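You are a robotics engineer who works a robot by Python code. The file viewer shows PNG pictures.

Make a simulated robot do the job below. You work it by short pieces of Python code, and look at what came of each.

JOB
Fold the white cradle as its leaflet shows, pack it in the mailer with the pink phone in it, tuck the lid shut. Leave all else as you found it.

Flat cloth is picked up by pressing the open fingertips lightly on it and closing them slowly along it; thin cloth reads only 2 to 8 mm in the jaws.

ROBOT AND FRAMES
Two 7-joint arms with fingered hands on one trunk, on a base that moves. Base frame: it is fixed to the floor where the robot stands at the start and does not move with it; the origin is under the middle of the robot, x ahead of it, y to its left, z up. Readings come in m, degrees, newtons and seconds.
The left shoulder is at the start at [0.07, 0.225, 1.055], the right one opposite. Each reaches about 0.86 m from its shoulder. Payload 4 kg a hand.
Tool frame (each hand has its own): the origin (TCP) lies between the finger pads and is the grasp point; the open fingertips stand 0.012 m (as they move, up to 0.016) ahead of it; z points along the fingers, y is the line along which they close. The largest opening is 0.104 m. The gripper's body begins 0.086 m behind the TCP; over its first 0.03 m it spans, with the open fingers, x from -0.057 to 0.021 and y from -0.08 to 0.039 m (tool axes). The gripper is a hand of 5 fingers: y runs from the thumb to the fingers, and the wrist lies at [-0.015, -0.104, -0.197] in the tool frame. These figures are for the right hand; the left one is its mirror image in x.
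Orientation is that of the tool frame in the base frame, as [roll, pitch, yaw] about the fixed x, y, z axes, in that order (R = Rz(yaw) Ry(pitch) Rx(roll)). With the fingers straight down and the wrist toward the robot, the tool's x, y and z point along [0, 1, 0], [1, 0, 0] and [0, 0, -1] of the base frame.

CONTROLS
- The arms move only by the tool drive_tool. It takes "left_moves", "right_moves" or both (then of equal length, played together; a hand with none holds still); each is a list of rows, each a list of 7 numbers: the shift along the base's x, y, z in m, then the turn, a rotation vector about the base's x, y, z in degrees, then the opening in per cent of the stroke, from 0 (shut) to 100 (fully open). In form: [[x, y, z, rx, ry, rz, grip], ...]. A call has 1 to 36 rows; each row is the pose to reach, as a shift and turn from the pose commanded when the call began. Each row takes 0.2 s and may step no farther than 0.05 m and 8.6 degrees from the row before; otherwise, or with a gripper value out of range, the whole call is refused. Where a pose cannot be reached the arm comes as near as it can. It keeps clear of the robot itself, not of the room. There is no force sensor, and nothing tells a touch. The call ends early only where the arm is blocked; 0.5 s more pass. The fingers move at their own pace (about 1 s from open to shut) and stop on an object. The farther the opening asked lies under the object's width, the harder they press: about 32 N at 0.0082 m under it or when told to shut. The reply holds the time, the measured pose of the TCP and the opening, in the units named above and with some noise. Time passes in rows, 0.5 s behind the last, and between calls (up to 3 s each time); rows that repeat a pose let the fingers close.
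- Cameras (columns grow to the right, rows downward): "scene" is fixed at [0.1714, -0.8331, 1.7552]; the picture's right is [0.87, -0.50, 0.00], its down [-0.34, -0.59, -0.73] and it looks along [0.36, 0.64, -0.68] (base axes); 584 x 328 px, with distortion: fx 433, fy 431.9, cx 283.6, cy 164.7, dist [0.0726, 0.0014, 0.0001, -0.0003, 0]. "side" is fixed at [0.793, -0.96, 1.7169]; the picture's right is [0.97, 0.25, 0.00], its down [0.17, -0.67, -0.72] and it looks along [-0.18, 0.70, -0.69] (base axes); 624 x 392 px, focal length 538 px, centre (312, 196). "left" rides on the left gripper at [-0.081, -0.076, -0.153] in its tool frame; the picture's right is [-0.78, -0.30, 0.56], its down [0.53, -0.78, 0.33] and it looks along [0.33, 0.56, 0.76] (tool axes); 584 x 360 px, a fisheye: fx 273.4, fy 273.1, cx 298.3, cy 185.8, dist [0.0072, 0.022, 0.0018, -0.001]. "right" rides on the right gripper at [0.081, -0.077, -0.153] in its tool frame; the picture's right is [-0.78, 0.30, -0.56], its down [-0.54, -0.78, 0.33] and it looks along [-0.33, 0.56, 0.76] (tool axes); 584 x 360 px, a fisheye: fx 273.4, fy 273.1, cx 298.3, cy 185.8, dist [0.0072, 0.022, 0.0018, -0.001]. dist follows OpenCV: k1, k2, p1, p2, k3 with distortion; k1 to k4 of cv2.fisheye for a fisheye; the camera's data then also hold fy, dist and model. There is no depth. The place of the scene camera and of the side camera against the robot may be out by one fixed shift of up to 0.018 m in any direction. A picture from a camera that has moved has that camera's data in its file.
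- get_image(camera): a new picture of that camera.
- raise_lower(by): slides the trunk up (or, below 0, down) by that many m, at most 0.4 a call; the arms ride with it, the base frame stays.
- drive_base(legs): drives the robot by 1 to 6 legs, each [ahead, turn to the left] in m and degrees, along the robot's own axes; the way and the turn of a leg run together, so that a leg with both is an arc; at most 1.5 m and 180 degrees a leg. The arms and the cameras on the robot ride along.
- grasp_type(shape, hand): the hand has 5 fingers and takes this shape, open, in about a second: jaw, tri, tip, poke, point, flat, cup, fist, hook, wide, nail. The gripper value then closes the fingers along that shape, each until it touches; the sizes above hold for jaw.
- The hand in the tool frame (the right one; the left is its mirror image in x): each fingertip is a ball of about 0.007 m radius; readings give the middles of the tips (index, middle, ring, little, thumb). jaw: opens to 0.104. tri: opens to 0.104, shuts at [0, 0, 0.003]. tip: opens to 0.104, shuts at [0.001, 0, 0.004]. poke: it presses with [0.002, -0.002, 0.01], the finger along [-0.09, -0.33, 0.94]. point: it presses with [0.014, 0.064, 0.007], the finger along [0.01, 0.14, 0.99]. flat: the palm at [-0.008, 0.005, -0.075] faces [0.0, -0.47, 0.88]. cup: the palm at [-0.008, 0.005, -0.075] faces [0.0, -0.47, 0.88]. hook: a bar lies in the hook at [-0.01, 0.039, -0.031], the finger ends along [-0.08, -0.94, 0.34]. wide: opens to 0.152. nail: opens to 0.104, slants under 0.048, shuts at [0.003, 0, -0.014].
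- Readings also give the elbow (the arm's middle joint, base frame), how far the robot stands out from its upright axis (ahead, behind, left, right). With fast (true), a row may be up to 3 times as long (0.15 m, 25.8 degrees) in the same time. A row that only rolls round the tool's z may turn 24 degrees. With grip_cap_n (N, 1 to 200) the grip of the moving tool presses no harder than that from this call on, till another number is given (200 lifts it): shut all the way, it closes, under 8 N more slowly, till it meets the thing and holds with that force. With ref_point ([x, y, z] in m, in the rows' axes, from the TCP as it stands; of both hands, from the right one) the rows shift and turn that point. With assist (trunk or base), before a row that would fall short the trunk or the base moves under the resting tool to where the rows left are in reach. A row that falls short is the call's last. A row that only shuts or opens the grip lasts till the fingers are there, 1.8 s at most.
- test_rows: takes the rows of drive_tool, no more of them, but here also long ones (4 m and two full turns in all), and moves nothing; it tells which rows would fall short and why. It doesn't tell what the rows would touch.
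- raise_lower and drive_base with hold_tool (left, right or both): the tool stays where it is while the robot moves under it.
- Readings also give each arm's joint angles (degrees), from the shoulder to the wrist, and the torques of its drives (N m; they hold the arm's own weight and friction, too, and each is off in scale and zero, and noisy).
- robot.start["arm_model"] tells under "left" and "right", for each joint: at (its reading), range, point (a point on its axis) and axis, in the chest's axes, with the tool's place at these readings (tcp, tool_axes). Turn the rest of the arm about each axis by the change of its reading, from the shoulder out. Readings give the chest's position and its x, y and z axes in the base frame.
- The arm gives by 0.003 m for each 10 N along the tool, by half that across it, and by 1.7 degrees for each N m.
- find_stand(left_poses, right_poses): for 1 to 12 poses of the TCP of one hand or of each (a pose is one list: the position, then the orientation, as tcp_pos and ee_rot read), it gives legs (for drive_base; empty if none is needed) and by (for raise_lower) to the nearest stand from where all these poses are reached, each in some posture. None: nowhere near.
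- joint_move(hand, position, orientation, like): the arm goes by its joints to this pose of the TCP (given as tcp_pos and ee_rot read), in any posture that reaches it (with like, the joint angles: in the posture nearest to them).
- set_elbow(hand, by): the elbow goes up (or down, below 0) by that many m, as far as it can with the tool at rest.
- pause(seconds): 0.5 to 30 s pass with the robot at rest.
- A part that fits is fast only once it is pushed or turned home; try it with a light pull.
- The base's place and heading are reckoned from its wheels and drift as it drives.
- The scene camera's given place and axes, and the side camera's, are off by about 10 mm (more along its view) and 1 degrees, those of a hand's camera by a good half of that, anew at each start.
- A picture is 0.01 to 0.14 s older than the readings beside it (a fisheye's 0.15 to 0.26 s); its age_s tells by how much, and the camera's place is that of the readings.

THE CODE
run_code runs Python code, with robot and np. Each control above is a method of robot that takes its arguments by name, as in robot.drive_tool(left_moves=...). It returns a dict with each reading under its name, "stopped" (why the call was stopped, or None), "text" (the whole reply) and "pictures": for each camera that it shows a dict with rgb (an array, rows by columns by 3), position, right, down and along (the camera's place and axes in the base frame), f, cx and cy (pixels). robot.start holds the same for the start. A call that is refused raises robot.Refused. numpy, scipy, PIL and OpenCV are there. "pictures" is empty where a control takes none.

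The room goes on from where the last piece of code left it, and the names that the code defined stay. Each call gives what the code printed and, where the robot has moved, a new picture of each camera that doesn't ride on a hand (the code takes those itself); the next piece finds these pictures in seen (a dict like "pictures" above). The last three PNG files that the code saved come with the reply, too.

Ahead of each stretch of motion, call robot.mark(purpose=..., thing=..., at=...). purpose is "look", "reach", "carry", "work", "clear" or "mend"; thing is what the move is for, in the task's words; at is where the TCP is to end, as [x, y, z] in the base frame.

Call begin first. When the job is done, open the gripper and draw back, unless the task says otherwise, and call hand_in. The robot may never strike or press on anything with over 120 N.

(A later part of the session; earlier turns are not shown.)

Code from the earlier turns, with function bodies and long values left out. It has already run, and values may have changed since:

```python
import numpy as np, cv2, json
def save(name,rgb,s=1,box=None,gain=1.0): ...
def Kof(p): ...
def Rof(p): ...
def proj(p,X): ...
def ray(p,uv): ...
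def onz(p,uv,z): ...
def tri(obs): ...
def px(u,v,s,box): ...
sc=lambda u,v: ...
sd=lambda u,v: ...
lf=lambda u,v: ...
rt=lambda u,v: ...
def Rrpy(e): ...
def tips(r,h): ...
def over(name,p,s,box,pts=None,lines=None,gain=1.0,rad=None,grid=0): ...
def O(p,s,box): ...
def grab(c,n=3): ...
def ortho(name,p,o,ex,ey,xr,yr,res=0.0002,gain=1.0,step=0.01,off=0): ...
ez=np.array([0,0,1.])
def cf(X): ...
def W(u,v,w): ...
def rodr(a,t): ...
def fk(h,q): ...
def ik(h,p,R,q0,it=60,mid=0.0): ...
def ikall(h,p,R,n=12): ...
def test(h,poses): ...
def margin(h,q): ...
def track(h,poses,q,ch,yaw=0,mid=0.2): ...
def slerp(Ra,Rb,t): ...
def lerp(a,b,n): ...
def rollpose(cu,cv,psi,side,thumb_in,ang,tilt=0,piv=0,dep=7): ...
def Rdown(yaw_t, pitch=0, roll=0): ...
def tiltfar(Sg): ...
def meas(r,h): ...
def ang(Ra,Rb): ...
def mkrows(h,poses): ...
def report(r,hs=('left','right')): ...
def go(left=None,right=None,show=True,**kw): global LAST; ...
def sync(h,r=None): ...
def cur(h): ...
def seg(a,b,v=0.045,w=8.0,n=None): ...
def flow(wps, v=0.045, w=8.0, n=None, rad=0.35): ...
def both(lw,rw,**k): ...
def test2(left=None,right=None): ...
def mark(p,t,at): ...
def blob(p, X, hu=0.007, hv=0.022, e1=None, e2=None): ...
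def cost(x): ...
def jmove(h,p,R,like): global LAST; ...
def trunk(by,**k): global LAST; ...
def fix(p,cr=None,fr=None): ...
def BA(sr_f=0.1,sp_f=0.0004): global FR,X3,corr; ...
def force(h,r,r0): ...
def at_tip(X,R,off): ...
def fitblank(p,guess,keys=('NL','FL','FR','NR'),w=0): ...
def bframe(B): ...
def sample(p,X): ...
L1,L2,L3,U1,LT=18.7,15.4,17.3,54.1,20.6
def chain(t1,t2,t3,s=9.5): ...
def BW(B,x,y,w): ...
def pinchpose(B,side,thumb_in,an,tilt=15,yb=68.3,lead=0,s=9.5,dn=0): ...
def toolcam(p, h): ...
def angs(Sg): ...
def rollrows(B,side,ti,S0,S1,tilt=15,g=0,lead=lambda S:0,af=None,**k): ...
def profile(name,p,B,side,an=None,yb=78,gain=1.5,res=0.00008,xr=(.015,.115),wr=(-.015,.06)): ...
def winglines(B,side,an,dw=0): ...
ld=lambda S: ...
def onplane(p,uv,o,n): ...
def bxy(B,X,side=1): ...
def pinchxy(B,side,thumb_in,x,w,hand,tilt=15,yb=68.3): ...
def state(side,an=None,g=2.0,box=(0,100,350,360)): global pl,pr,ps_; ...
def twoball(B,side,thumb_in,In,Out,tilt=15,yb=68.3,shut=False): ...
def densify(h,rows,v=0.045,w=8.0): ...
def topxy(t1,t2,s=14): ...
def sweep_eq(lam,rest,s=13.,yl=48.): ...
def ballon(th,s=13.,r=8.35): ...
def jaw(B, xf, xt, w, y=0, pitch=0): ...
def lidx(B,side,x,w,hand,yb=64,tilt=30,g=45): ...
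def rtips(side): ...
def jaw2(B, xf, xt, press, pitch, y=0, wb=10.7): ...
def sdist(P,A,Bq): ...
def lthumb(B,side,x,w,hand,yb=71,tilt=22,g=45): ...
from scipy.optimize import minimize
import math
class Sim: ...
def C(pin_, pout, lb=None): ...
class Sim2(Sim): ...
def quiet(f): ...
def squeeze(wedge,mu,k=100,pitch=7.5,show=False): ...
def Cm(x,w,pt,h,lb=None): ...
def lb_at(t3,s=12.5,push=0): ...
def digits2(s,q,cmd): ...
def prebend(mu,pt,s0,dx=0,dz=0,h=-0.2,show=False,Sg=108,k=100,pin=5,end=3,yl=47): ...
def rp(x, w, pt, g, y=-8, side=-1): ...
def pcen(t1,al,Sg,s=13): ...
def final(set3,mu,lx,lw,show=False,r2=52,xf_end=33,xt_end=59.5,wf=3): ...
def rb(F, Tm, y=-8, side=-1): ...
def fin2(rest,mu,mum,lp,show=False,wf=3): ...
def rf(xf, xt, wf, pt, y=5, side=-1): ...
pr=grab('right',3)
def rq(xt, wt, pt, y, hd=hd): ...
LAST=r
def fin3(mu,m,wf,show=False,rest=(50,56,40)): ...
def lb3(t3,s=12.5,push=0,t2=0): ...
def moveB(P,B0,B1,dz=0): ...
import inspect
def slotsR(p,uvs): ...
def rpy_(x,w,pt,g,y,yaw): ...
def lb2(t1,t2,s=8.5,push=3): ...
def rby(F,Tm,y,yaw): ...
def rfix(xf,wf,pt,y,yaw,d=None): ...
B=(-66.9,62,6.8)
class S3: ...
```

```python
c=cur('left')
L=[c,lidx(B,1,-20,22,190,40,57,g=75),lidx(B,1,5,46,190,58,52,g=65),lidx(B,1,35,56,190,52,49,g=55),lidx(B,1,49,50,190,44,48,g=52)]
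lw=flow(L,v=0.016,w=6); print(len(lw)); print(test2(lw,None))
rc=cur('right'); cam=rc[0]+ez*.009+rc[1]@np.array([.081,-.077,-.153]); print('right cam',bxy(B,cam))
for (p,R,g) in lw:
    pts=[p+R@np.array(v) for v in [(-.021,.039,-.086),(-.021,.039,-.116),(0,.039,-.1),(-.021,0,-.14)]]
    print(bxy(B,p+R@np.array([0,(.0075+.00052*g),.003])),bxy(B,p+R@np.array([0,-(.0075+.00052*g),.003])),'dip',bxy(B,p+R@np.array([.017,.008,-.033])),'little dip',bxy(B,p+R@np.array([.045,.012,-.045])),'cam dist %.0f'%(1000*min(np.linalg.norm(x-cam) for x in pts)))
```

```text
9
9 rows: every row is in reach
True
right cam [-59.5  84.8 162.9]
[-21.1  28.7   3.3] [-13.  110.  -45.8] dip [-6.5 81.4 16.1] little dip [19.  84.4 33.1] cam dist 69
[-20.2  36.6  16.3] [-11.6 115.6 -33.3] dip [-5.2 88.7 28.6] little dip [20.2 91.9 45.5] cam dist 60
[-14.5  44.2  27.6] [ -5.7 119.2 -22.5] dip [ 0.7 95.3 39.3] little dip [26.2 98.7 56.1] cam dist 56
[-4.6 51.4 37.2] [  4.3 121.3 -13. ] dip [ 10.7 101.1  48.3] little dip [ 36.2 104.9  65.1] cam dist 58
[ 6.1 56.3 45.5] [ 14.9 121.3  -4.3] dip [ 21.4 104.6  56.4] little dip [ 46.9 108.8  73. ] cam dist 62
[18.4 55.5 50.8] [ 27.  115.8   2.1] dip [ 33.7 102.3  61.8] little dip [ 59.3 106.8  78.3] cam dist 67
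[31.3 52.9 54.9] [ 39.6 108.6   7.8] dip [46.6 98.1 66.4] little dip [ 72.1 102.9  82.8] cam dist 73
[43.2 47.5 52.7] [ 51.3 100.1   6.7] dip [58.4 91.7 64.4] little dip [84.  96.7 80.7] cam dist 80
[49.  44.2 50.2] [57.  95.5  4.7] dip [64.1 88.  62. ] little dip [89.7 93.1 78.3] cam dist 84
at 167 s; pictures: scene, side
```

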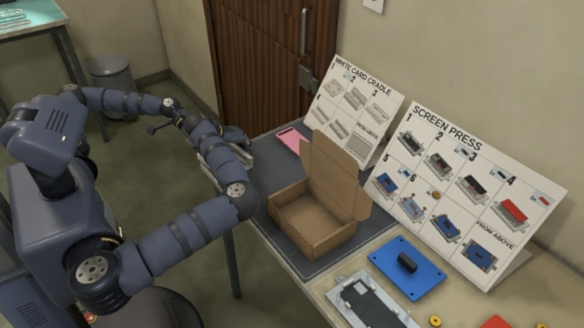

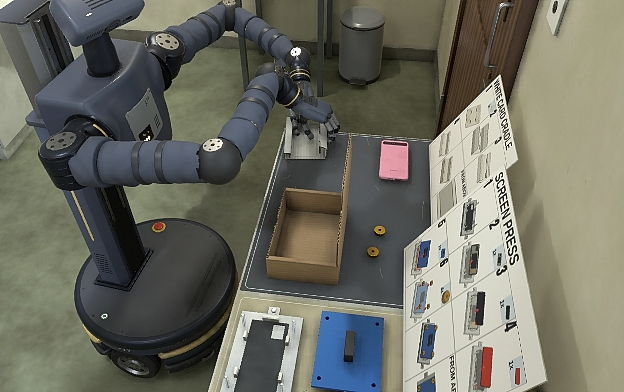

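```python
L=[c,lidx(B,1,-20,22,190,40,57,g=75),lidx(B,1,5,47,190,58,52,g=65),lidx(B,1,35,58,190,52,49,g=55),lidx(B,1,49,51,190,44,48,g=52)]
lw=flow(L,v=0.016,w=6)
mark('reach','white cradle',lw[-1][0])
go(left=lw)
R5=LAST
rtips(1); state(1,(82,4,76))
```

```text
NOTE ["left joints allow a turn about the tool's z of: [290.0, -40.0]"]
t 169.3 stopped None chest z 0.9578
left T [-23.9 140.1  27.4] err [-0.7  0.5 -1. ] rot err 0.1 gap 0.0529 q [64.7, 71.9, -66.7, 95.2, -20.9, 54.1, 87.7] tq [10.57, 6.99, 7.25, 1.23, 1.07, -0.15, 0.02]
    tips [[-24.0, 112.3, 47.3], [-24.9, 174.9, 61.0], [-9.6, 184.2, 67.2], [-0.9, 190.1, 73.2], [-22.1, 163.8, 1.9]]
right tips [[60.2, 11.5, 13.4], [60.3, -5.8, 13.4], [61.5, -21.6, 17.9], [63.2, -36.2, 29.6], [16.0, 4.1, 10.9]] force [ -6.6   1.3 -15. ]
left index [48.5 44.9 49.5] thumb [56.5 95.8  4.1] [0.0, 0.034, 0.0035] [0.0001, -0.0347, 0.0035]
at 169 s; pictures: scene, side, a.png, b.png, c.png
```

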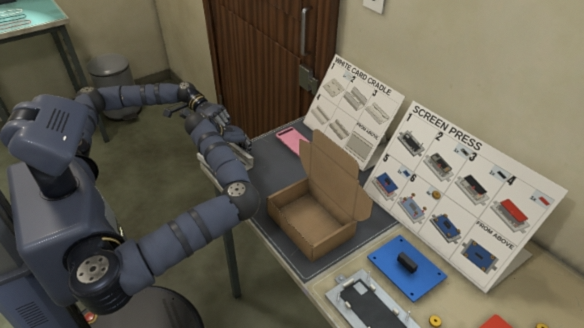

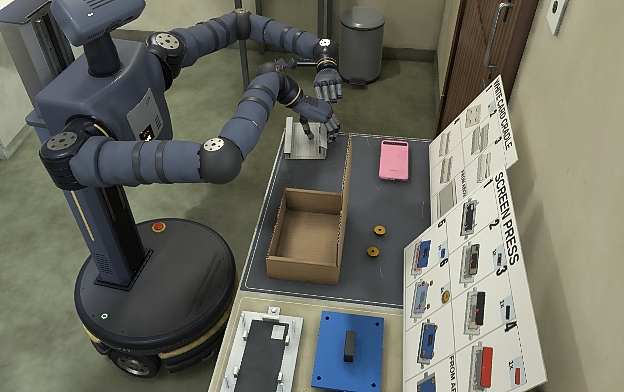

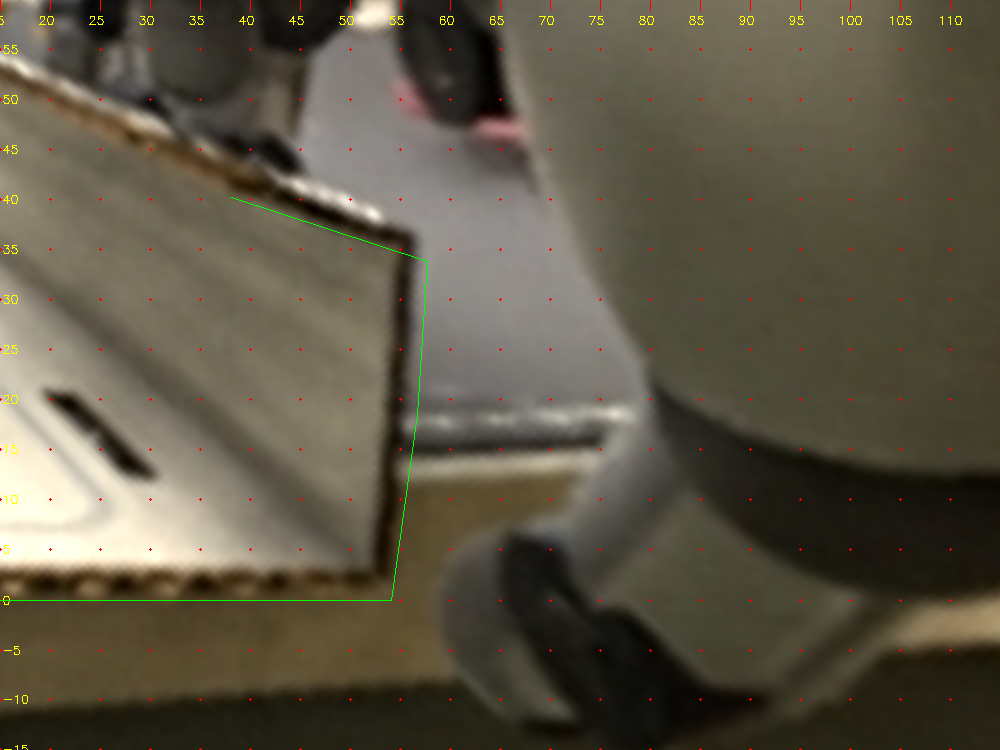

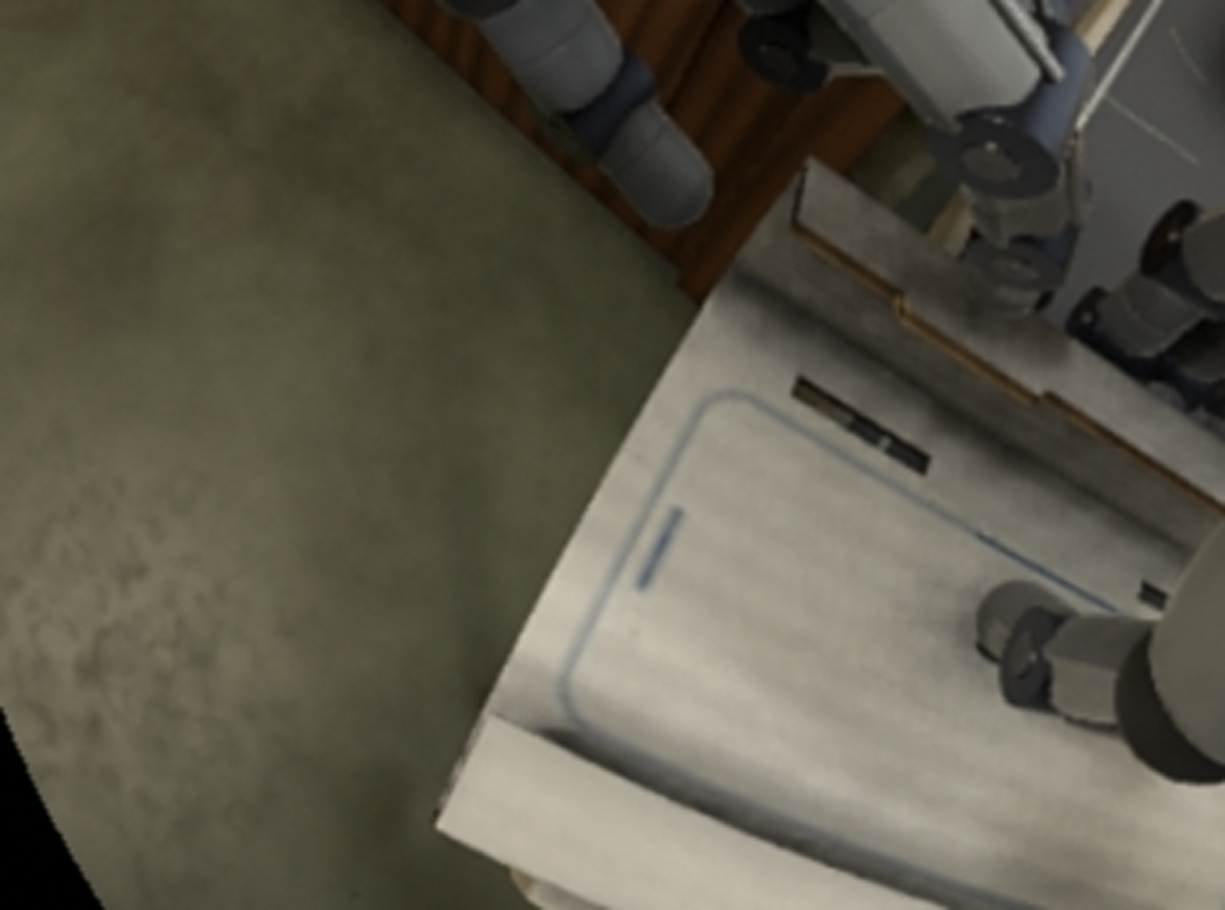

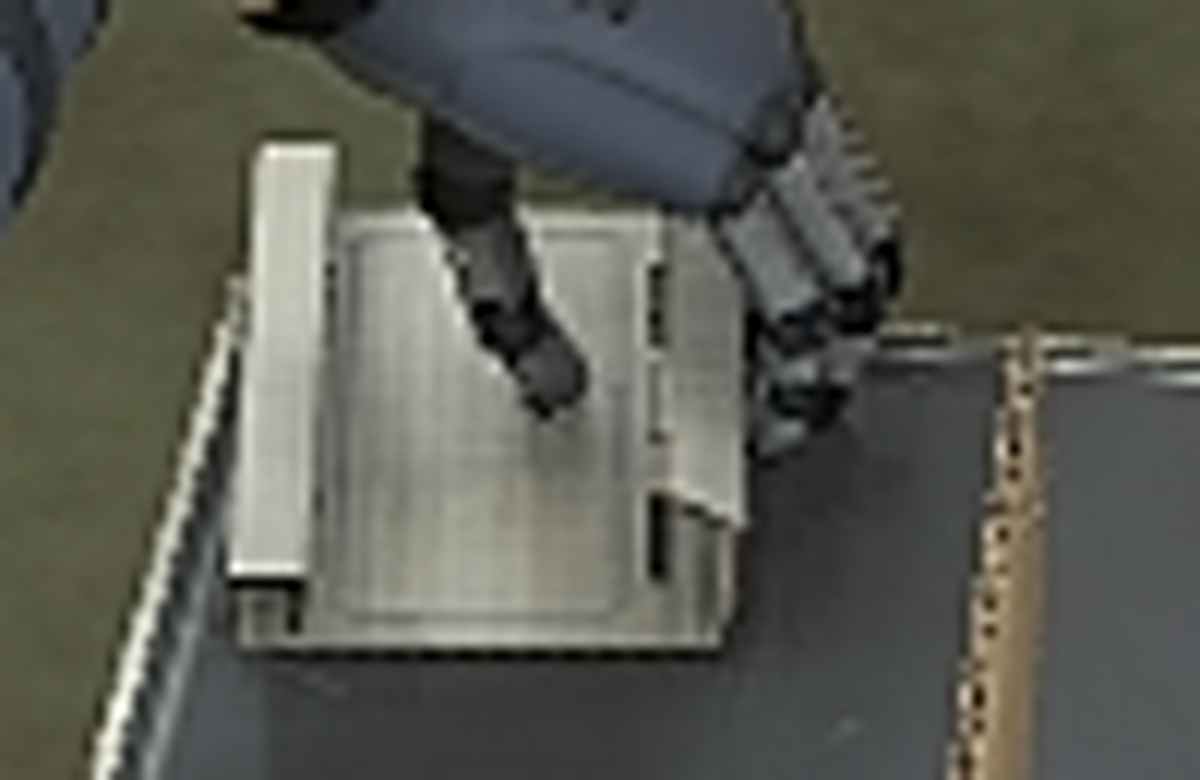

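```python
for path in ([(51,47,190),(45.5,36,190),(40.5,28,190),(39.5,23,190),(40.5,19,190)],[(53,47,190),(47,36,188),(42,28,185),(41,23,182),(42,19,180)],[(52,47,190),(46,37,190),(41,29,188),(39,24,185),(40,19,180)]):
    print(path)
    for mu,kx in ((0.5,.9),(0.8,.6),(0.8,1.3)):
        print(' mu',mu,kx); S3(mu,th=(85,3,74),rest=(39,3,74),kx=kx).run(path)
```

```text
[(51, 47, 190), (45.5, 36, 190), (40.5, 28, 190), (39.5, 23, 190), (40.5, 19, 190)]
 mu 0.5 0.9
   (45.5, 36, 190) th [86. 22. 88.] rest [39.  3. 74.] tab [31.9 27.8] ball [44.2 39.9] s 4.2 FL [-1.2  5.5] {'L': 0.2, 'F': 1.4}
   (40.5, 28, 190) th [87. 51. 84.] rest [40.  4. 74.] tab [29.2 16.2] ball [37.2 34. ] s 1.6 FL [-3.   8.4] {'L': 0.3, 'F': 1.2}
   (39.5, 23, 190) th [85. 75. 77.] rest [40. 28. 74.] tab [30.9  7.5] ball [34.3 28. ] s 0.2 FL [-4.7  6.9] {'L': 0.3, 'F': 1.7}
   (40.5, 19, 190) th [83. 90. 73.] rest [40. 43. 74.] tab [33.2  2.7] ball [33.7 23.7] s -0.0 FL [-6.1  6.6] {'L': 0.3, 'F': 2.2, 'tab': np.float64(0.0)}
 mu 0.8 0.6
   (45.5, 36, 190) th [86. 23. 88.] rest [39.  3. 74.] tab [31.7 27.6] ball [43.7 39.8] s 4.3 FL [-1.1  5.3] {'L': 0.2, 'F': 1.4}
   (40.5, 28, 190) th [88. 52. 82.] rest [41.  5. 74.] tab [28.7 15.4] ball [36.4 33.5] s 1.5 FL [-2.4  7.7] {'L': 0.2, 'F': 1.0}
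   (39.5, 23, 190) th [86. 76. 75.] rest [41. 29. 74.] tab [30.2  6.9] ball [33.7 27.7] s -0.0 FL [-3.5  6.6] {'L': 0.2, 'F': 1.3}
   (40.5, 19, 190) th [85. 89. 72.] rest [41. 42. 74.] tab [32.3  2.7] ball [33.3 24.2] s -0.6 FL [-4.3  7.3] {'L': 0.2, 'F': 1.7, 'tab': np.float64(0.0)}
 mu 0.8 1.3
   (45.5, 36, 190) th [86. 21. 89.] rest [39.  3. 74.] tab [32.3 28.1] ball [44.5 40. ] s 4.4 FL [-1.3  5.6] {'L': 0.2, 'F': 1.5}
   (40.5, 28, 190) th [86. 50. 84.] rest [39.  3. 74.] tab [29.5 16.8] ball [37.9 34.5] s 1.6 FL [-3.4  9. ] {'L': 0.3, 'F': 1.4}
   (39.5, 23, 190) th [83. 77. 75.] rest [39. 30. 74.] tab [30.7  7.9] ball [35.1 28.4] s 0.0 FL [-5.7  7.6] {'L': 0.3, 'F': 2.1}
   (40.5, 19, 190) th [81. 92. 71.] rest [39. 45. 74.] tab [33.4  2.7] ball [35.  24.7] s -1.2 FL [-7.2  8. ] {'L': 0.3, 'F': 2.7, 'tab': np.float64(0.0)}
[(53, 47, 190), (47, 36, 188), (42, 28, 185), (41, 23, 182), (42, 19, 180)]
 mu 0.5 0.9
   (47, 36, 188) th [86. 23. 84.] rest [39.  3. 74.] tab [31.5 28.8] ball [45.8 40.5] s 2.8 FL [-1.1  6.3] {'L': 0.2, 'F': 1.4}
   (42, 28, 185) th [86. 56. 74.] rest [40.  9. 74.] tab [27.4 16.7] ball [38.4 34.6] s 0.0 FL [-3.2  9.3] {'L': 0.3, 'F': 1.3}
   (41, 23, 182) th [85. 88. 74.] rest [40. 41. 74.] tab [32.8  2.7] ball [35.9 27.3] s -4.4 FL [-4.6  6. ] {'L': 0.3, 'F': 1.7, 'tab': np.float64(0.0)}
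   (42, 19, 180) th [83. 92. 68.] rest [40. 45. 74.] tab [32.3  2.6] ball [36.8 26.6] s -4.1 FL [-4.7 10.7] {'L': 0.4, 'F': 2.2, 'tab': np.float64(0.1)}
 mu 0.8 0.6
   (47, 36, 188) th [86. 23. 84.] rest [39.  3. 74.] tab [31.3 28.4] ball [45.4 40.4] s 2.8 FL [-1.   6.1] {'L': 0.2, 'F': 1.3}
   (42, 28, 185) th [87. 58. 74.] rest [41. 11. 74.] tab [27.3 15.2] ball [37.5 34. ] s -0.4 FL [-2.7  8.3] {'L': 0.3, 'F': 1.1}
   (41, 23, 182) th [87. 87. 74.] rest [41. 40. 74.] tab [32.2  2.7] ball [35.4 27.2] s -4.4 FL [-3.4  5.9] {'L': 0.2, 'F': 1.3, 'tab': np.float64(0.0)}
   (42, 19, 180) th [85. 91. 68.] rest [41. 44. 74.] tab [31.8  2.6] ball [36.2 26.6] s -4.0 FL [-3.5 10.6] {'L': 0.4, 'F': 1.8, 'tab': np.float64(0.1)}
 mu 0.8 1.3
   (47, 36, 188) th [86. 22. 85.] rest [39.  3. 74.] tab [31.9 29. ] ball [46.1 40.6] s 3.0 FL [-1.2  6.4] {'L': 0.2, 'F': 1.5}
   (42, 28, 185) th [86. 54. 75.] rest [39.  7. 74.] tab [27.9 17.3] ball [39.1 35.1] s 0.0 FL [-3.8  9.9] {'L': 0.3, 'F': 1.5}
   (41, 23, 182) th [84. 89. 74.] rest [39. 42. 74.] tab [33.2  2.7] ball [36.6 27.4] s -4.5 FL [-5.7  6.1] {'L': 0.3, 'F': 2.1}
   (42, 19, 180) th [82. 93. 68.] rest [39. 46. 74.] tab [32.7  2.6] ball [37.5 26.7] s -4.3 FL [-5.9 10.8] {'L': 0.4, 'F': 2.6, 'tab': np.float64(0.1)}
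[(52, 47, 190), (46, 37, 190), (41, 29, 188), (39, 24, 185), (40, 19, 180)]
 mu 0.5 0.9
   (46, 37, 190) th [86. 20. 86.] rest [39.  3. 74.] tab [31.9 29.2] ball [45.1 40.5] s 4.1 FL [-0.8  4.9] {'L': 0.2, 'F': 1.3}
   (41, 29, 188) th [87. 49. 82.] rest [40.  3. 74.] tab [28.6 17.6] ball [38.1 35.1] s 1.2 FL [-2.6  8.5] {'L': 0.3, 'F': 1.1}
   (39, 24, 185) th [86. 73. 75.] rest [40. 26. 74.] tab [29.6  8.7] ball [34.6 29.1] s -0.0 FL [-3.9  7.2] {'L': 0.2, 'F': 1.5}
   (40, 19, 180) th [84. 89. 74.] rest [40. 42. 74.] tab [33.3  2.7] ball [33.5 23.7] s 0.0 FL [-5.9  6.6] {'L': 0.3, 'F': 2.1, 'tab': np.float64(0.0)}
 mu 0.8 0.6
   (46, 37, 190) th [86. 21. 86.] rest [39.  3. 74.] tab [31.7 29. ] ball [44.8 40.4] s 4.1 FL [-0.7  4.8] {'L': 0.2, 'F': 1.3}
   (41, 29, 188) th [88. 50. 81.] rest [41.  3. 74.] tab [28.1 17. ] ball [37.5 34.7] s 1.1 FL [-2.1  8. ] {'L': 0.3, 'F': 0.9}
   (39, 24, 185) th [87. 76. 74.] rest [41. 29. 74.] tab [29.8  6.7] ball [34.2 28.6] s -1.4 FL [-2.9  6.4] {'L': 0.2, 'F': 1.1}
   (40, 19, 180) th [85. 89. 69.] rest [41. 42. 74.] tab [31.8  2.6] ball [34.6 25.8] s -2.7 FL [-3.2  9.5] {'L': 0.3, 'F': 1.6, 'tab': np.float64(0.1)}
 mu 0.8 1.3
   (46, 37, 190) th [86. 20. 86.] rest [39.  3. 74.] tab [32.2 29.4] ball [45.3 40.6] s 4.2 FL [-0.9  5. ] {'L': 0.2, 'F': 1.4}
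   (41, 29, 188) th [87. 48. 82.] rest [40.  3. 74.] tab [28.9 18.2] ball [38.7 35.4] s 1.2 FL [-3.  9.] {'L': 0.3, 'F': 1.3}
   (39, 24, 185) th [85. 77. 74.] rest [40. 30. 74.] tab [30.3  7.3] ball [35.4 29.1] s -1.5 FL [-4.6  7.1] {'L': 0.3, 'F': 1.7}
   (40, 19, 180) th [83. 92. 69.] rest [40. 45. 74.] tab [32.6  2.6] ball [35.9 26.1] s -3.1 FL [-5.3  9.9] {'L': 0.4, 'F': 2.3, 'tab': np.float64(0.1)}
at 169 s; pictures: none, as the robot has not moved
```

```python
L=[cur('left'),lidx(B,1,52.5,48,190,43,48,g=52),lidx(B,1,46.5,37.5,188,42,48,g=52),lidx(B,1,41.5,29,185,42,48,g=52)]
lw=flow(L,v=0.003,w=3); print(len(lw))
mark('work','white cradle',lw[-1][0])
go(left=lw)
print('left force',force('left',LAST,R5))
rtips(1); state(1,(86,56,76))
```

```text
11
NOTE ["left joints allow a turn about the tool's z of: [290.0, -40.0]"]
t 172.0 stopped None chest z 0.9577
left T [-31.6 138.2  12. ] err [0.6 1.7 5.8] rot err 0.8 gap 0.0581 q [62.6, 71.8, -67.4, 95.1, -19.0, 54.1, 88.6] tq [5.1, 5.1, 2.77, 1.04, -0.94, 0.39, -0.14]
    tips [[-30.5, 107.5, 35.1], [-30.1, 173.7, 44.9], [-14.4, 183.1, 49.6], [-5.3, 189.2, 54.9], [-31.9, 161.5, -14.0]]
left force [ -1.1  -2.1 -11.8]
right tips [[60.3, 11.2, 14.0], [60.9, -5.0, 14.8], [61.5, -22.9, 18.5], [63.2, -36.4, 30.4], [17.3, 3.6, 10.9]] force [ -5.5   2.5 -14.2]
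left index [41.5 40.8 37.3] thumb [ 46.5  94.6 -11.8] [-0.0005, 0.0383, 0.0037] [0.0001, -0.0347, 0.0035]
at 172 s; pictures: scene, side, a.png, b.png, c.png
```

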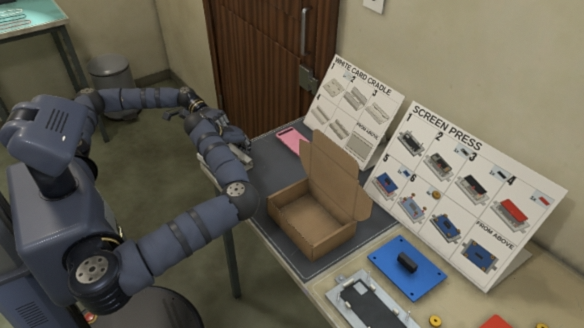

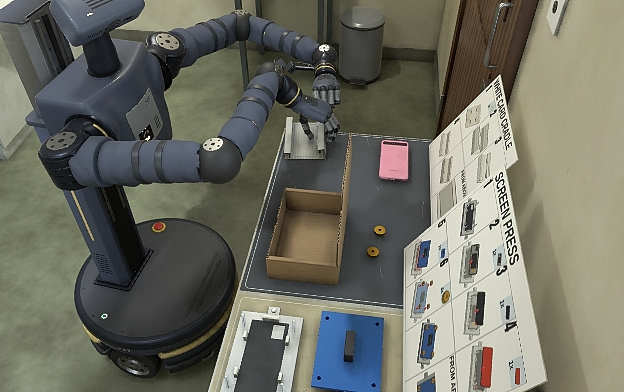

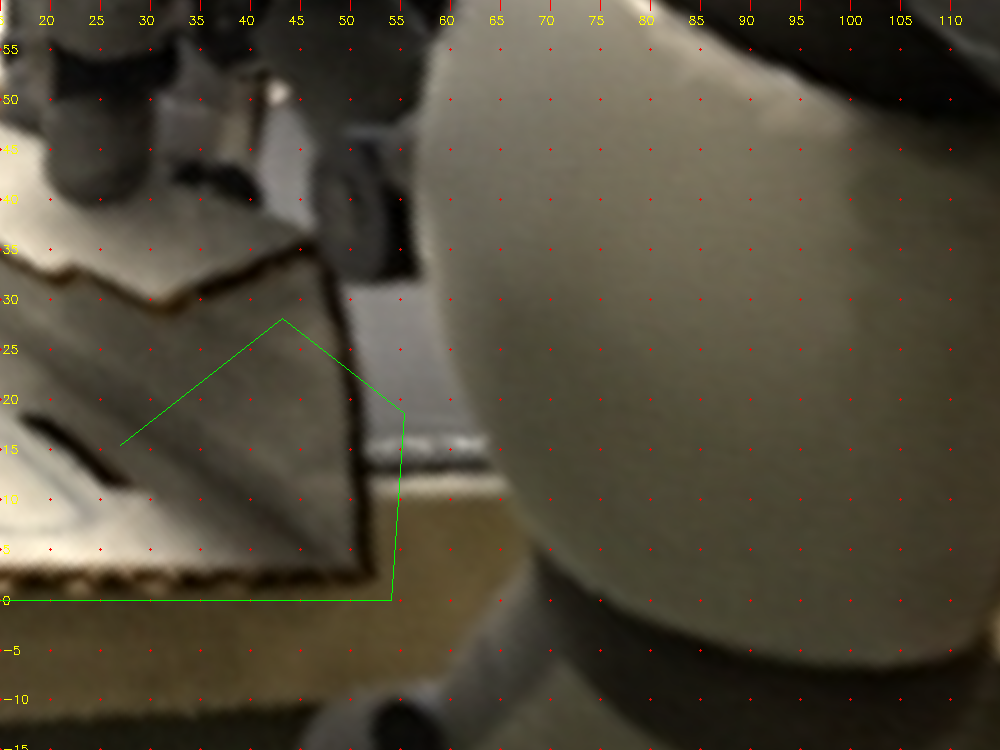

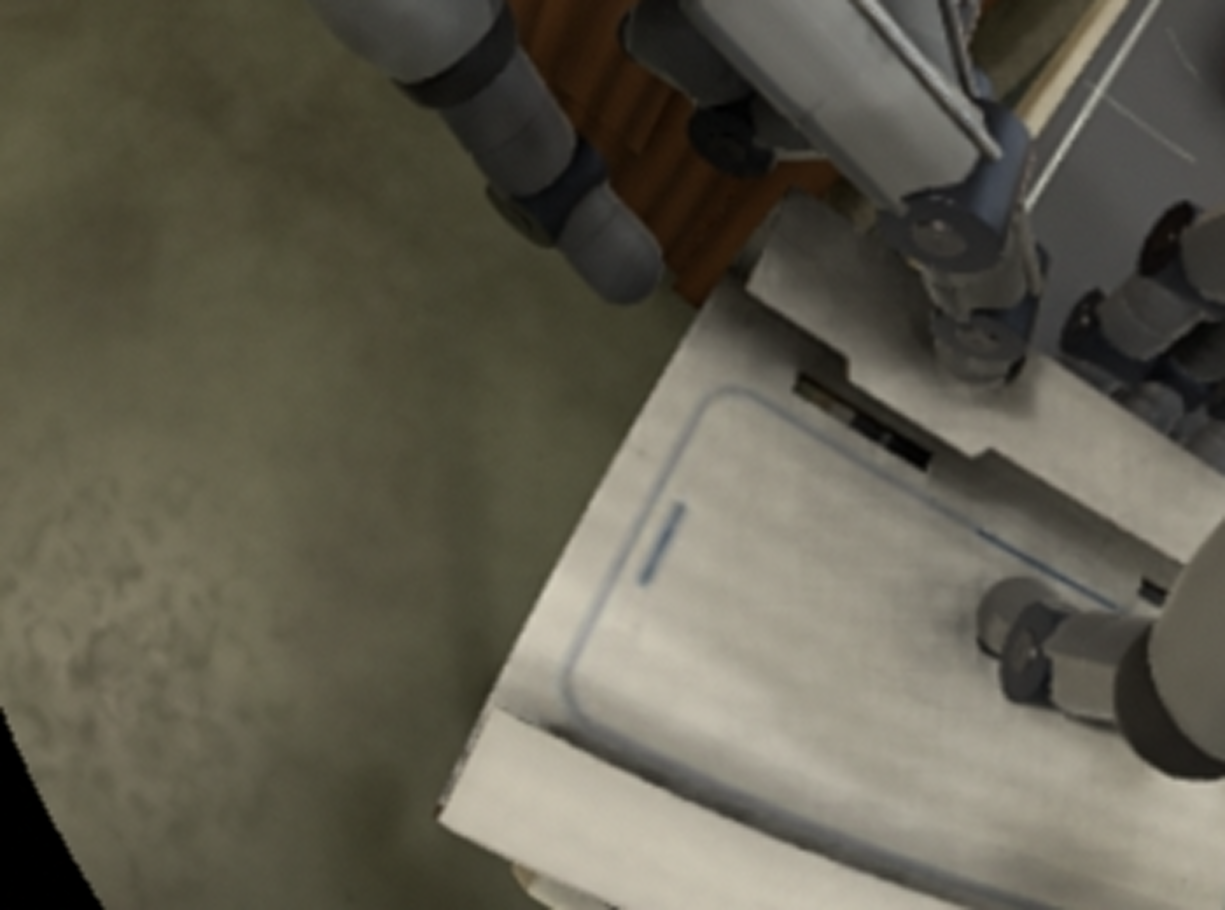

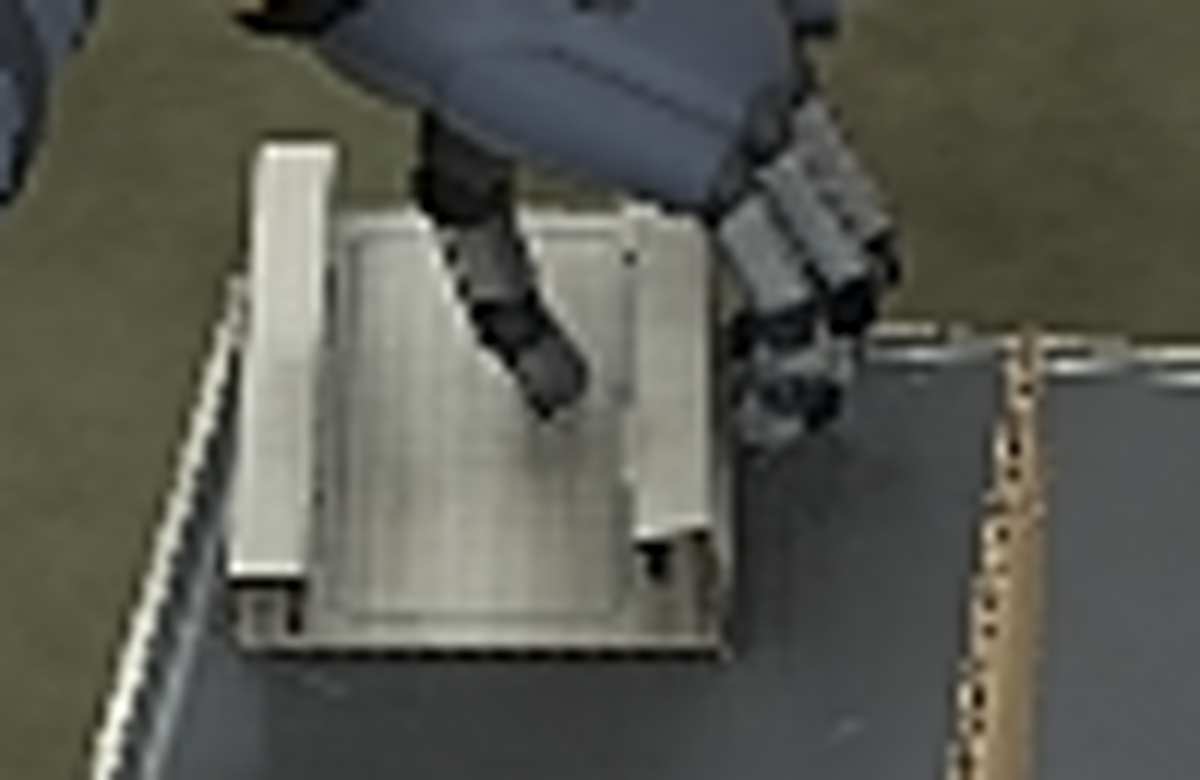

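```python
class S4(S3):
    def __init__(s,mu,My=(90,95,90),mx=(86,12,148),hard=0.1,**k):
        super().__init__(mu,th=(85,3,74),**k); s.My=np.array(My,float); s.mx=np.radians(np.array(mx,float)); s.hard=hard; s.rest=s.mx*.5; s.rest[1]=math.radians(3)
    def step(s,c,hand):
        q0=s.q.copy(); c0=s.prev; K={'L':8,'F':3.5,'tab':30,'T0':3,'T1':3,'T2':3}; dh=math.radians(hand-s.hand)*7
        N={k:K[k]*max(v[0],0) for k,v in c0.items()}; yl=s.mx-s.rest; My=s.My*(1+s.hard*(s.mx-1.5)); kk=My/yl
        def E(q):
            e=0.5*s.kx*q[3]**2+0.5*s.kz*q[4]**2+0.002*((q-q0)**2).sum()
            for i in range(3):
                d=abs(q[i]/10-s.rest[i]); e+=0.5*kk[i]*d*d if d<yl[i] else My[i]*(d-0.5*yl[i])
            for k,(p,t) in s.con(q,c).items():
                if p>0: e+=0.5*K[k]*p*p
                if k=='L' and N.get(k,0)>0: e+=s.mu*N[k]*math.sqrt((t-c0[k][1]-dh)**2+0.001)
                if k=='tab' and N.get(k,0)>0: e+=0.6*N[k]*math.sqrt((t-c0[k][1])**2+0.001)
            return e
        s.q=minimize(E,q0,method='BFGS',options=dict(maxiter=80,gtol=0.01)).x
        th=s.q[:3]/10; up=th>s.mx; s.rest=np.where(up,s.rest+0.5*(th-s.mx),s.rest); s.mx=np.maximum(s.mx,th); s.prev=s.con(s.q,c); s.hand=hand; s.c=c
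P0=[(52.5,48,190),(46.5,37.5,188),(41.5,29,185)]
for My in ((90,100,90),(90,130,90),(90,160,90)):
    for mu in (0.6,1.0):
        print('My',My,'mu',mu); S4(mu,My=My,kx=0.9,kz=1.2).run(P0+[(41.5,24,183),(41.5,19,180),(42,15,180)])
```

```text
My (90, 100, 90) mu 0.6
   (46.5, 37.5, 188) th [88.  7. 92.] rest [44.  3. 74.] tab [34.1 31.7] ball [47.1 41.2] s 5.4 FL [0.5 4.4] {'L': 0.5, 'F': 0.8}
   (41.5, 29, 185) th [97. 11. 99.] rest [48.  3. 74.] tab [29.8 24.4] ball [40.9 38. ] s 3.3 FL [-0.5 10.9] {'L': 1.2}
   (41.5, 24, 183) th [87. 55. 83.] rest [50. 25. 74.] tab [29.3 14.2] ball [36.9 32.1] s 1.2 FL [-4.1  9.8] {'L': 1.2, 'F': 1.1}
   (41.5, 19, 180) th [85. 85. 74.] rest [50. 39. 74.] tab [32.  4.] ball [34.6 25.4] s -1.0 FL [-6.2  7.7] {'L': 1.2, 'F': 1.7}
   (42, 15, 180) th [84. 91. 70.] rest [50. 42. 74.] tab [32.4  2.6] ball [34.9 23.7] s -0.7 FL [-6.4 10.4] {'L': 1.4, 'F': 2.1, 'tab': np.float64(0.1)}
My (90, 100, 90) mu 1.0
   (46.5, 37.5, 188) th [88.  7. 92.] rest [44.  3. 74.] tab [34.  31.7] ball [47.1 41.2] s 5.3 FL [0.5 4.4] {'L': 0.5, 'F': 0.8}
   (41.5, 29, 185) th [98. 11. 97.] rest [49.  3. 74.] tab [29.  24.7] ball [40.7 38.2] s 3.0 FL [-0.7 11. ] {'L': 1.3}
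   (41.5, 24, 183) th [103.  12.  96.] rest [52.  3. 74.] tab [26.8 22.1] ball [38.1 36.6] s 2.2 FL [-3.1 15.1] {'L': 1.8}
   (41.5, 19, 180) th [86. 88. 73.] rest [52. 41. 74.] tab [32.4  2.7] ball [34.9 25.3] s -2.3 FL [-5.9  7.5] {'L': 1.2, 'F': 1.5, 'tab': np.float64(0.0)}
   (42, 15, 180) th [84. 91. 68.] rest [52. 42. 74.] tab [32.   2.6] ball [35.5 24.5] s -1.8 FL [-5.8 11.4] {'L': 1.5, 'F': 1.9, 'tab': np.float64(0.1)}
My (90, 130, 90) mu 0.6
   (46.5, 37.5, 188) th [88.  6. 92.] rest [44.  3. 74.] tab [34.2 31.8] ball [47.2 41.2] s 5.4 FL [0.6 4.4] {'L': 0.5, 'F': 0.8}
   (41.5, 29, 185) th [ 98.   9. 100.] rest [49.  3. 74.] tab [29.7 24.6] ball [40.8 38.1] s 3.4 FL [-0.6 10.9] {'L': 1.3}
   (41.5, 24, 183) th [102.  10. 101.] rest [51.  3. 74.] tab [28.1 21.9] ball [38.4 36.5] s 2.8 FL [-2.8 15. ] {'L': 1.8}
   (41.5, 19, 180) th [111.  10.  98.] rest [55.  3. 74.] tab [24.5 18.6] ball [34.2 34.2] s 2.1 FL [-6.6 18.2] {'L': 2.3}
   (42, 15, 180) th [117.  10.  96.] rest [58.  3. 74.] tab [22.2 15.6] ball [31.1 31.9] s 1.8 FL [-9.8 20.2] {'L': 2.7, 'T0': 0.1}
My (90, 130, 90) mu 1.0
   (46.5, 37.5, 188) th [88.  6. 92.] rest [44.  3. 74.] tab [34.1 31.9] ball [47.2 41.2] s 5.4 FL [0.6 4.4] {'L': 0.5, 'F': 0.8}
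   (41.5, 29, 185) th [99.  9. 98.] rest [49.  3. 74.] tab [29.  24.8] ball [40.7 38.2] s 3.1 FL [-0.7 11.1] {'L': 1.3}
   (41.5, 24, 183) th [104.   9.  97.] rest [52.  3. 74.] tab [26.7 22.3] ball [38.  36.6] s 2.3 FL [-3.2 15.2] {'L': 1.8}
   (41.5, 19, 180) th [114.  10.  92.] rest [57.  3. 74.] tab [22.3 18.8] ball [33.5 34. ] s 1.5 FL [-7.2 18. ] {'L': 2.4}
   (42, 15, 180) th [118.  10.  89.] rest [59.  3. 74.] tab [20.5 17.2] ball [31.6 32.4] s 1.4 FL [-9.4 20.9] {'L': 2.8, 'T0': 0.3}
My (90, 160, 90) mu 0.6
   (46.5, 37.5, 188) th [88.  6. 92.] rest [44.  3. 74.] tab [34.2 31.9] ball [47.2 41.2] s 5.5 FL [0.7 4.5] {'L': 0.5, 'F': 0.8}
   (41.5, 29, 185) th [ 98.   8. 100.] rest [49.  3. 74.] tab [29.7 24.7] ball [40.8 38.1] s 3.4 FL [-0.6 10.9] {'L': 1.3}
   (41.5, 24, 183) th [103.   8. 102.] rest [52.  3. 74.] tab [28. 22.] ball [38.3 36.6] s 2.8 FL [-2.8 15.1] {'L': 1.8}
   (41.5, 19, 180) th [112.   8.  99.] rest [56.  3. 74.] tab [24.4 18.7] ball [34.1 34.2] s 2.1 FL [-6.6 18.2] {'L': 2.3}
   (42, 15, 180) th [118.   9.  97.] rest [59.  3. 74.] tab [22.1 15.8] ball [31.1 31.9] s 1.8 FL [-9.8 20.3] {'L': 2.7, 'T0': 0.1}
My (90, 160, 90) mu 1.0
   (46.5, 37.5, 188) th [89.  6. 92.] rest [44.  3. 74.] tab [34.2 31.9] ball [47.3 41.2] s 5.4 FL [0.7 4.5] {'L': 0.5, 'F': 0.7}
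   (41.5, 29, 185) th [100.   8.  98.] rest [50.  3. 74.] tab [28.9 24.9] ball [40.7 38.2] s 3.1 FL [-0.7 11.1] {'L': 1.3}
   (41.5, 24, 183) th [105.   8.  98.] rest [52.  3. 74.] tab [26.6 22.3] ball [37.9 36.7] s 2.3 FL [-3.2 15.2] {'L': 1.8}
   (41.5, 19, 180) th [114.   8.  93.] rest [57.  3. 74.] tab [22.2 18.9] ball [33.4 34. ] s 1.6 FL [-7.3 18. ] {'L': 2.4}
   (42, 15, 180) th [118.   8.  90.] rest [59.  3. 74.] tab [20.4 17.3] ball [31.5 32.4] s 1.5 FL [-9.4 20.9] {'L': 2.8, 'T0': 0.3}
at 172 s; pictures: none, as the robot has not moved
```

```python
import copy
base={}
for My2 in (105,125,150):
    for mu in (0.6,1.0):
        s=S4(mu,My=(90,My2,90),kx=0.9,kz=1.2); quiet(lambda:s.run(P0)); base[(My2,mu)]=s
for path in ([(45,23,183),(45,18,180),(43,16,180)],[(48,24,183),(47,18,180),(43,17,180)],[(50,26,178),(50,19,172),(44,17,172)],[(46,21,175),(47,15,170),(44,15,170)]):
    print(path)
    for k,s0 in base.items():
        s=copy.deepcopy(s0); out=quiet(lambda:s.run([P0[-1]]+path,ds=0.5)); print('  ',k,' | '.join(o[o.index('th'):o.index('rest')]+o[o.index(' s '):o.index('{')] for o in out))
```

```text
[(45, 23, 183), (45, 18, 180), (43, 16, 180)]
   (105, 0.6) th [85. 47. 90.]  s 1.7 FL [-5.1 12.9]  | th [82. 89. 74.]  s -1.2 FL [-8.4  8.2]  | th [83. 90. 72.]  s -1.1 FL [-7.   9.8] 
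   (105, 1.0) th [ 94.  12. 102.]  s 2.6 FL [-1.6 17.7]  | th [83. 90. 72.]  s -2.1 FL [-8.1  8.4]  | th [84. 90. 72.]  s -2.1 FL [-6.5 10.6] 
   (125, 0.6) th [ 93.  10. 108.]  s 3.2 FL [-1.1 17.4]  | th [ 96.  12. 108.]  s 2.9 FL [-3.2 21.9]  | th [110.  11. 102.]  s 2.3 FL [-7.8 21. ] 
   (125, 1.0) th [ 95.  10. 103.]  s 2.7 FL [-1.6 17.8]  | th [101.  11.  99.]  s 2.1 FL [-4.7 22. ]  | th [115.  10.  92.]  s 1.4 FL [-9.4 20.4] 
   (150, 0.6) th [ 93.   9. 108.]  s 3.3 FL [-1.2 17.5]  | th [ 97.  10. 108.]  s 2.9 FL [-3.3 22. ]  | th [111.   9. 102.]  s 2.3 FL [-8.  20.9] 
   (150, 1.0) th [ 95.   9. 104.]  s 2.7 FL [-1.6 17.8]  | th [102.   9. 100.]  s 2.1 FL [-4.7 22. ]  | th [116.   9.  92.]  s 1.4 FL [-9.5 20.4] 
[(48, 24, 183), (47, 18, 180), (43, 17, 180)]
   (105, 0.6) th [ 88.   9. 112.]  s 3.6 FL [-1.3 16.7]  | th [81. 84. 75.]  s 0.1 FL [-9.5  9.5]  | th [83. 90. 73.]  s -0.6 FL [-7.4  8.2] 
   (105, 1.0) th [ 89.  10. 107.]  s 3.0 FL [-1.1 17.2]  | th [81. 91. 73.]  s -2.0 FL [-9.4  8.3]  | th [83. 89. 74.]  s -2.1 FL [-6.6  9.6] 
   (125, 0.6) th [ 88.   8. 112.]  s 3.6 FL [-1.2 16.7]  | th [ 86.   9. 141.]  s 8.0 FL [-2.8 16. ]  | th [ 86.   7. 150.]  s 18.3 FL [-3.1  5.2] 
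   (125, 1.0) th [ 89.   8. 108.]  s 3.1 FL [-1.  17.3]  | th [ 92.  11. 105.]  s 2.6 FL [-1.8 23.4]  | th [112.  11.  94.]  s 1.6 FL [-8.1 20.3] 
   (150, 0.6) th [ 88.   7. 113.]  s 3.7 FL [-1.1 16.8]  | th [ 86.   8. 142.]  s 8.1 FL [-2.7 16. ]  | th [ 86.   7. 150.]  s 18.4 FL [-3.1  5.2] 
   (150, 1.0) th [ 89.   7. 108.]  s 3.1 FL [-0.8 17.3]  | th [ 93.   9. 106.]  s 2.6 FL [-1.8 23.4]  | th [113.   9.  95.]  s 1.7 FL [-8.1 20.3] 
[(50, 26, 178), (50, 19, 172), (44, 17, 172)]
   (105, 0.6) th [ 86.   7. 110.]  s 3.5 FL [-1.3 15.2]  | th [ 87.   9. 110.]  s 2.8 FL [-1.6 22.6]  | th [83. 90. 73.]  s -1.8 FL [-7.4  9.3] 
   (105, 1.0) th [ 87.   7. 106.]  s 3.0 FL [-1.1 15.6]  | th [ 88.  10. 104.]  s 2.3 FL [-1.4 23.2]  | th [83. 91. 71.]  s -2.8 FL [-6.7 10.1] 
   (125, 0.6) th [ 86.   6. 110.]  s 3.5 FL [-1.3 15.2]  | th [ 87.   8. 111.]  s 2.9 FL [-1.4 22.7]  | th [106.  11.  99.]  s 2.1 FL [-6.5 21.6] 
   (125, 1.0) th [ 87.   7. 106.]  s 3.1 FL [-1.  15.7]  | th [ 88.   8. 105.]  s 2.4 FL [-1.2 23.2]  | th [112.  10.  90.]  s 1.2 FL [-8.  21.1] 
   (150, 0.6) th [ 87.   6. 111.]  s 3.6 FL [-1.2 15.2]  | th [ 87.   7. 111.]  s 2.9 FL [-1.2 22.7]  | th [107.   9. 100.]  s 2.1 FL [-6.6 21.6] 
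   (150, 1.0) th [ 87.   6. 107.]  s 3.1 FL [-0.9 15.7]  | th [ 88.   7. 106.]  s 2.4 FL [-1.  23.2]  | th [112.   9.  90.]  s 1.3 FL [-8.1 21.1] 
[(46, 21, 175), (47, 15, 170), (44, 15, 170)]
   (105, 0.6) th [83. 68. 76.]  s 0.3 FL [-7.3 11.4]  | th [81. 94. 69.]  s -2.1 FL [-8.8 11.6]  | th [82. 92. 71.]  s -2.3 FL [-6.7 11.8] 
   (105, 1.0) th [83. 75. 74.]  s -1.1 FL [-7.5 10.1]  | th [81. 94. 69.]  s -2.9 FL [-8.3 12.1]  | th [83. 92. 70.]  s -3.0 FL [-6.2 12.4] 
   (125, 0.6) th [ 93.  11. 105.]  s 2.7 FL [-1.5 20.1]  | th [ 96.  12. 103.]  s 2.3 FL [-3.6 26.1]  | th [114.  11.  93.]  s 1.5 FL [-9.7 21.8] 
   (125, 1.0) th [96. 10. 99.]  s 2.1 FL [-2.1 20.3]  | th [102.  11.  93.]  s 1.5 FL [-5.9 25.7]  | th [118.  10.  84.]  s 0.8 FL [-10.6  21.3] 
   (150, 0.6) th [ 94.   9. 105.]  s 2.7 FL [-1.5 20.1]  | th [ 97.  10. 103.]  s 2.3 FL [-3.7 26.1]  | th [115.   9.  93.]  s 1.5 FL [-9.8 21.8] 
   (150, 1.0) th [ 96.   9. 100.]  s 2.2 FL [-2.1 20.3]  | th [103.   9.  94.]  s 1.5 FL [-6.  25.7]  | th [119.   9.  85.]  s 0.8 FL [-10.7  21.3]
at 172 s; pictures: none, as the robot has not moved
```

```python
L=[cur('left'),lidx(B,1,45,24,184,42,48,g=52),lidx(B,1,45.5,19.5,182,42,48,g=52)]
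lw=flow(L,v=0.0025,w=3); print(len(lw))
mark('work','white cradle',lw[-1][0])
go(left=lw)
print('left force',force('left',LAST,R5))
rtips(1); state(1,(86,56,76))
```

```text
6
NOTE ["left joints allow a turn about the tool's z of: [290.0, -40.0]"]
t 173.7 stopped None chest z 0.9554
left T [-32.4 137.5  11.4] err [-3.1  0.6 14.8] rot err 2.3 gap 0.0597 q [64.7, 71.2, -70.5, 93.3, -16.2, 55.4, 88.5] tq [1.18, 4.56, -1.3, -1.28, -3.3, -0.8, -0.24]
    tips [[-30.3, 106.7, 35.8], [-29.4, 173.9, 43.1], [-13.4, 183.3, 47.0], [-4.0, 189.5, 51.7], [-33.6, 160.0, -15.2]]
left force [  3.5  -2.6 -23.3]
right tips [[59.4, 12.6, 14.8], [59.1, -6.1, 15.6], [58.9, -22.5, 19.1], [60.5, -36.0, 31.0], [11.5, 5.1, 12.3]] force [ -6.    2.5 -12. ]
left index [41.7 40.1 38. ] thumb [ 44.6  93.4 -13. ] [-0.0003, 0.0391, 0.0039] [0.0001, -0.0347, 0.0035]
at 174 s; pictures: scene, side, a.png, b.png, c.png
```

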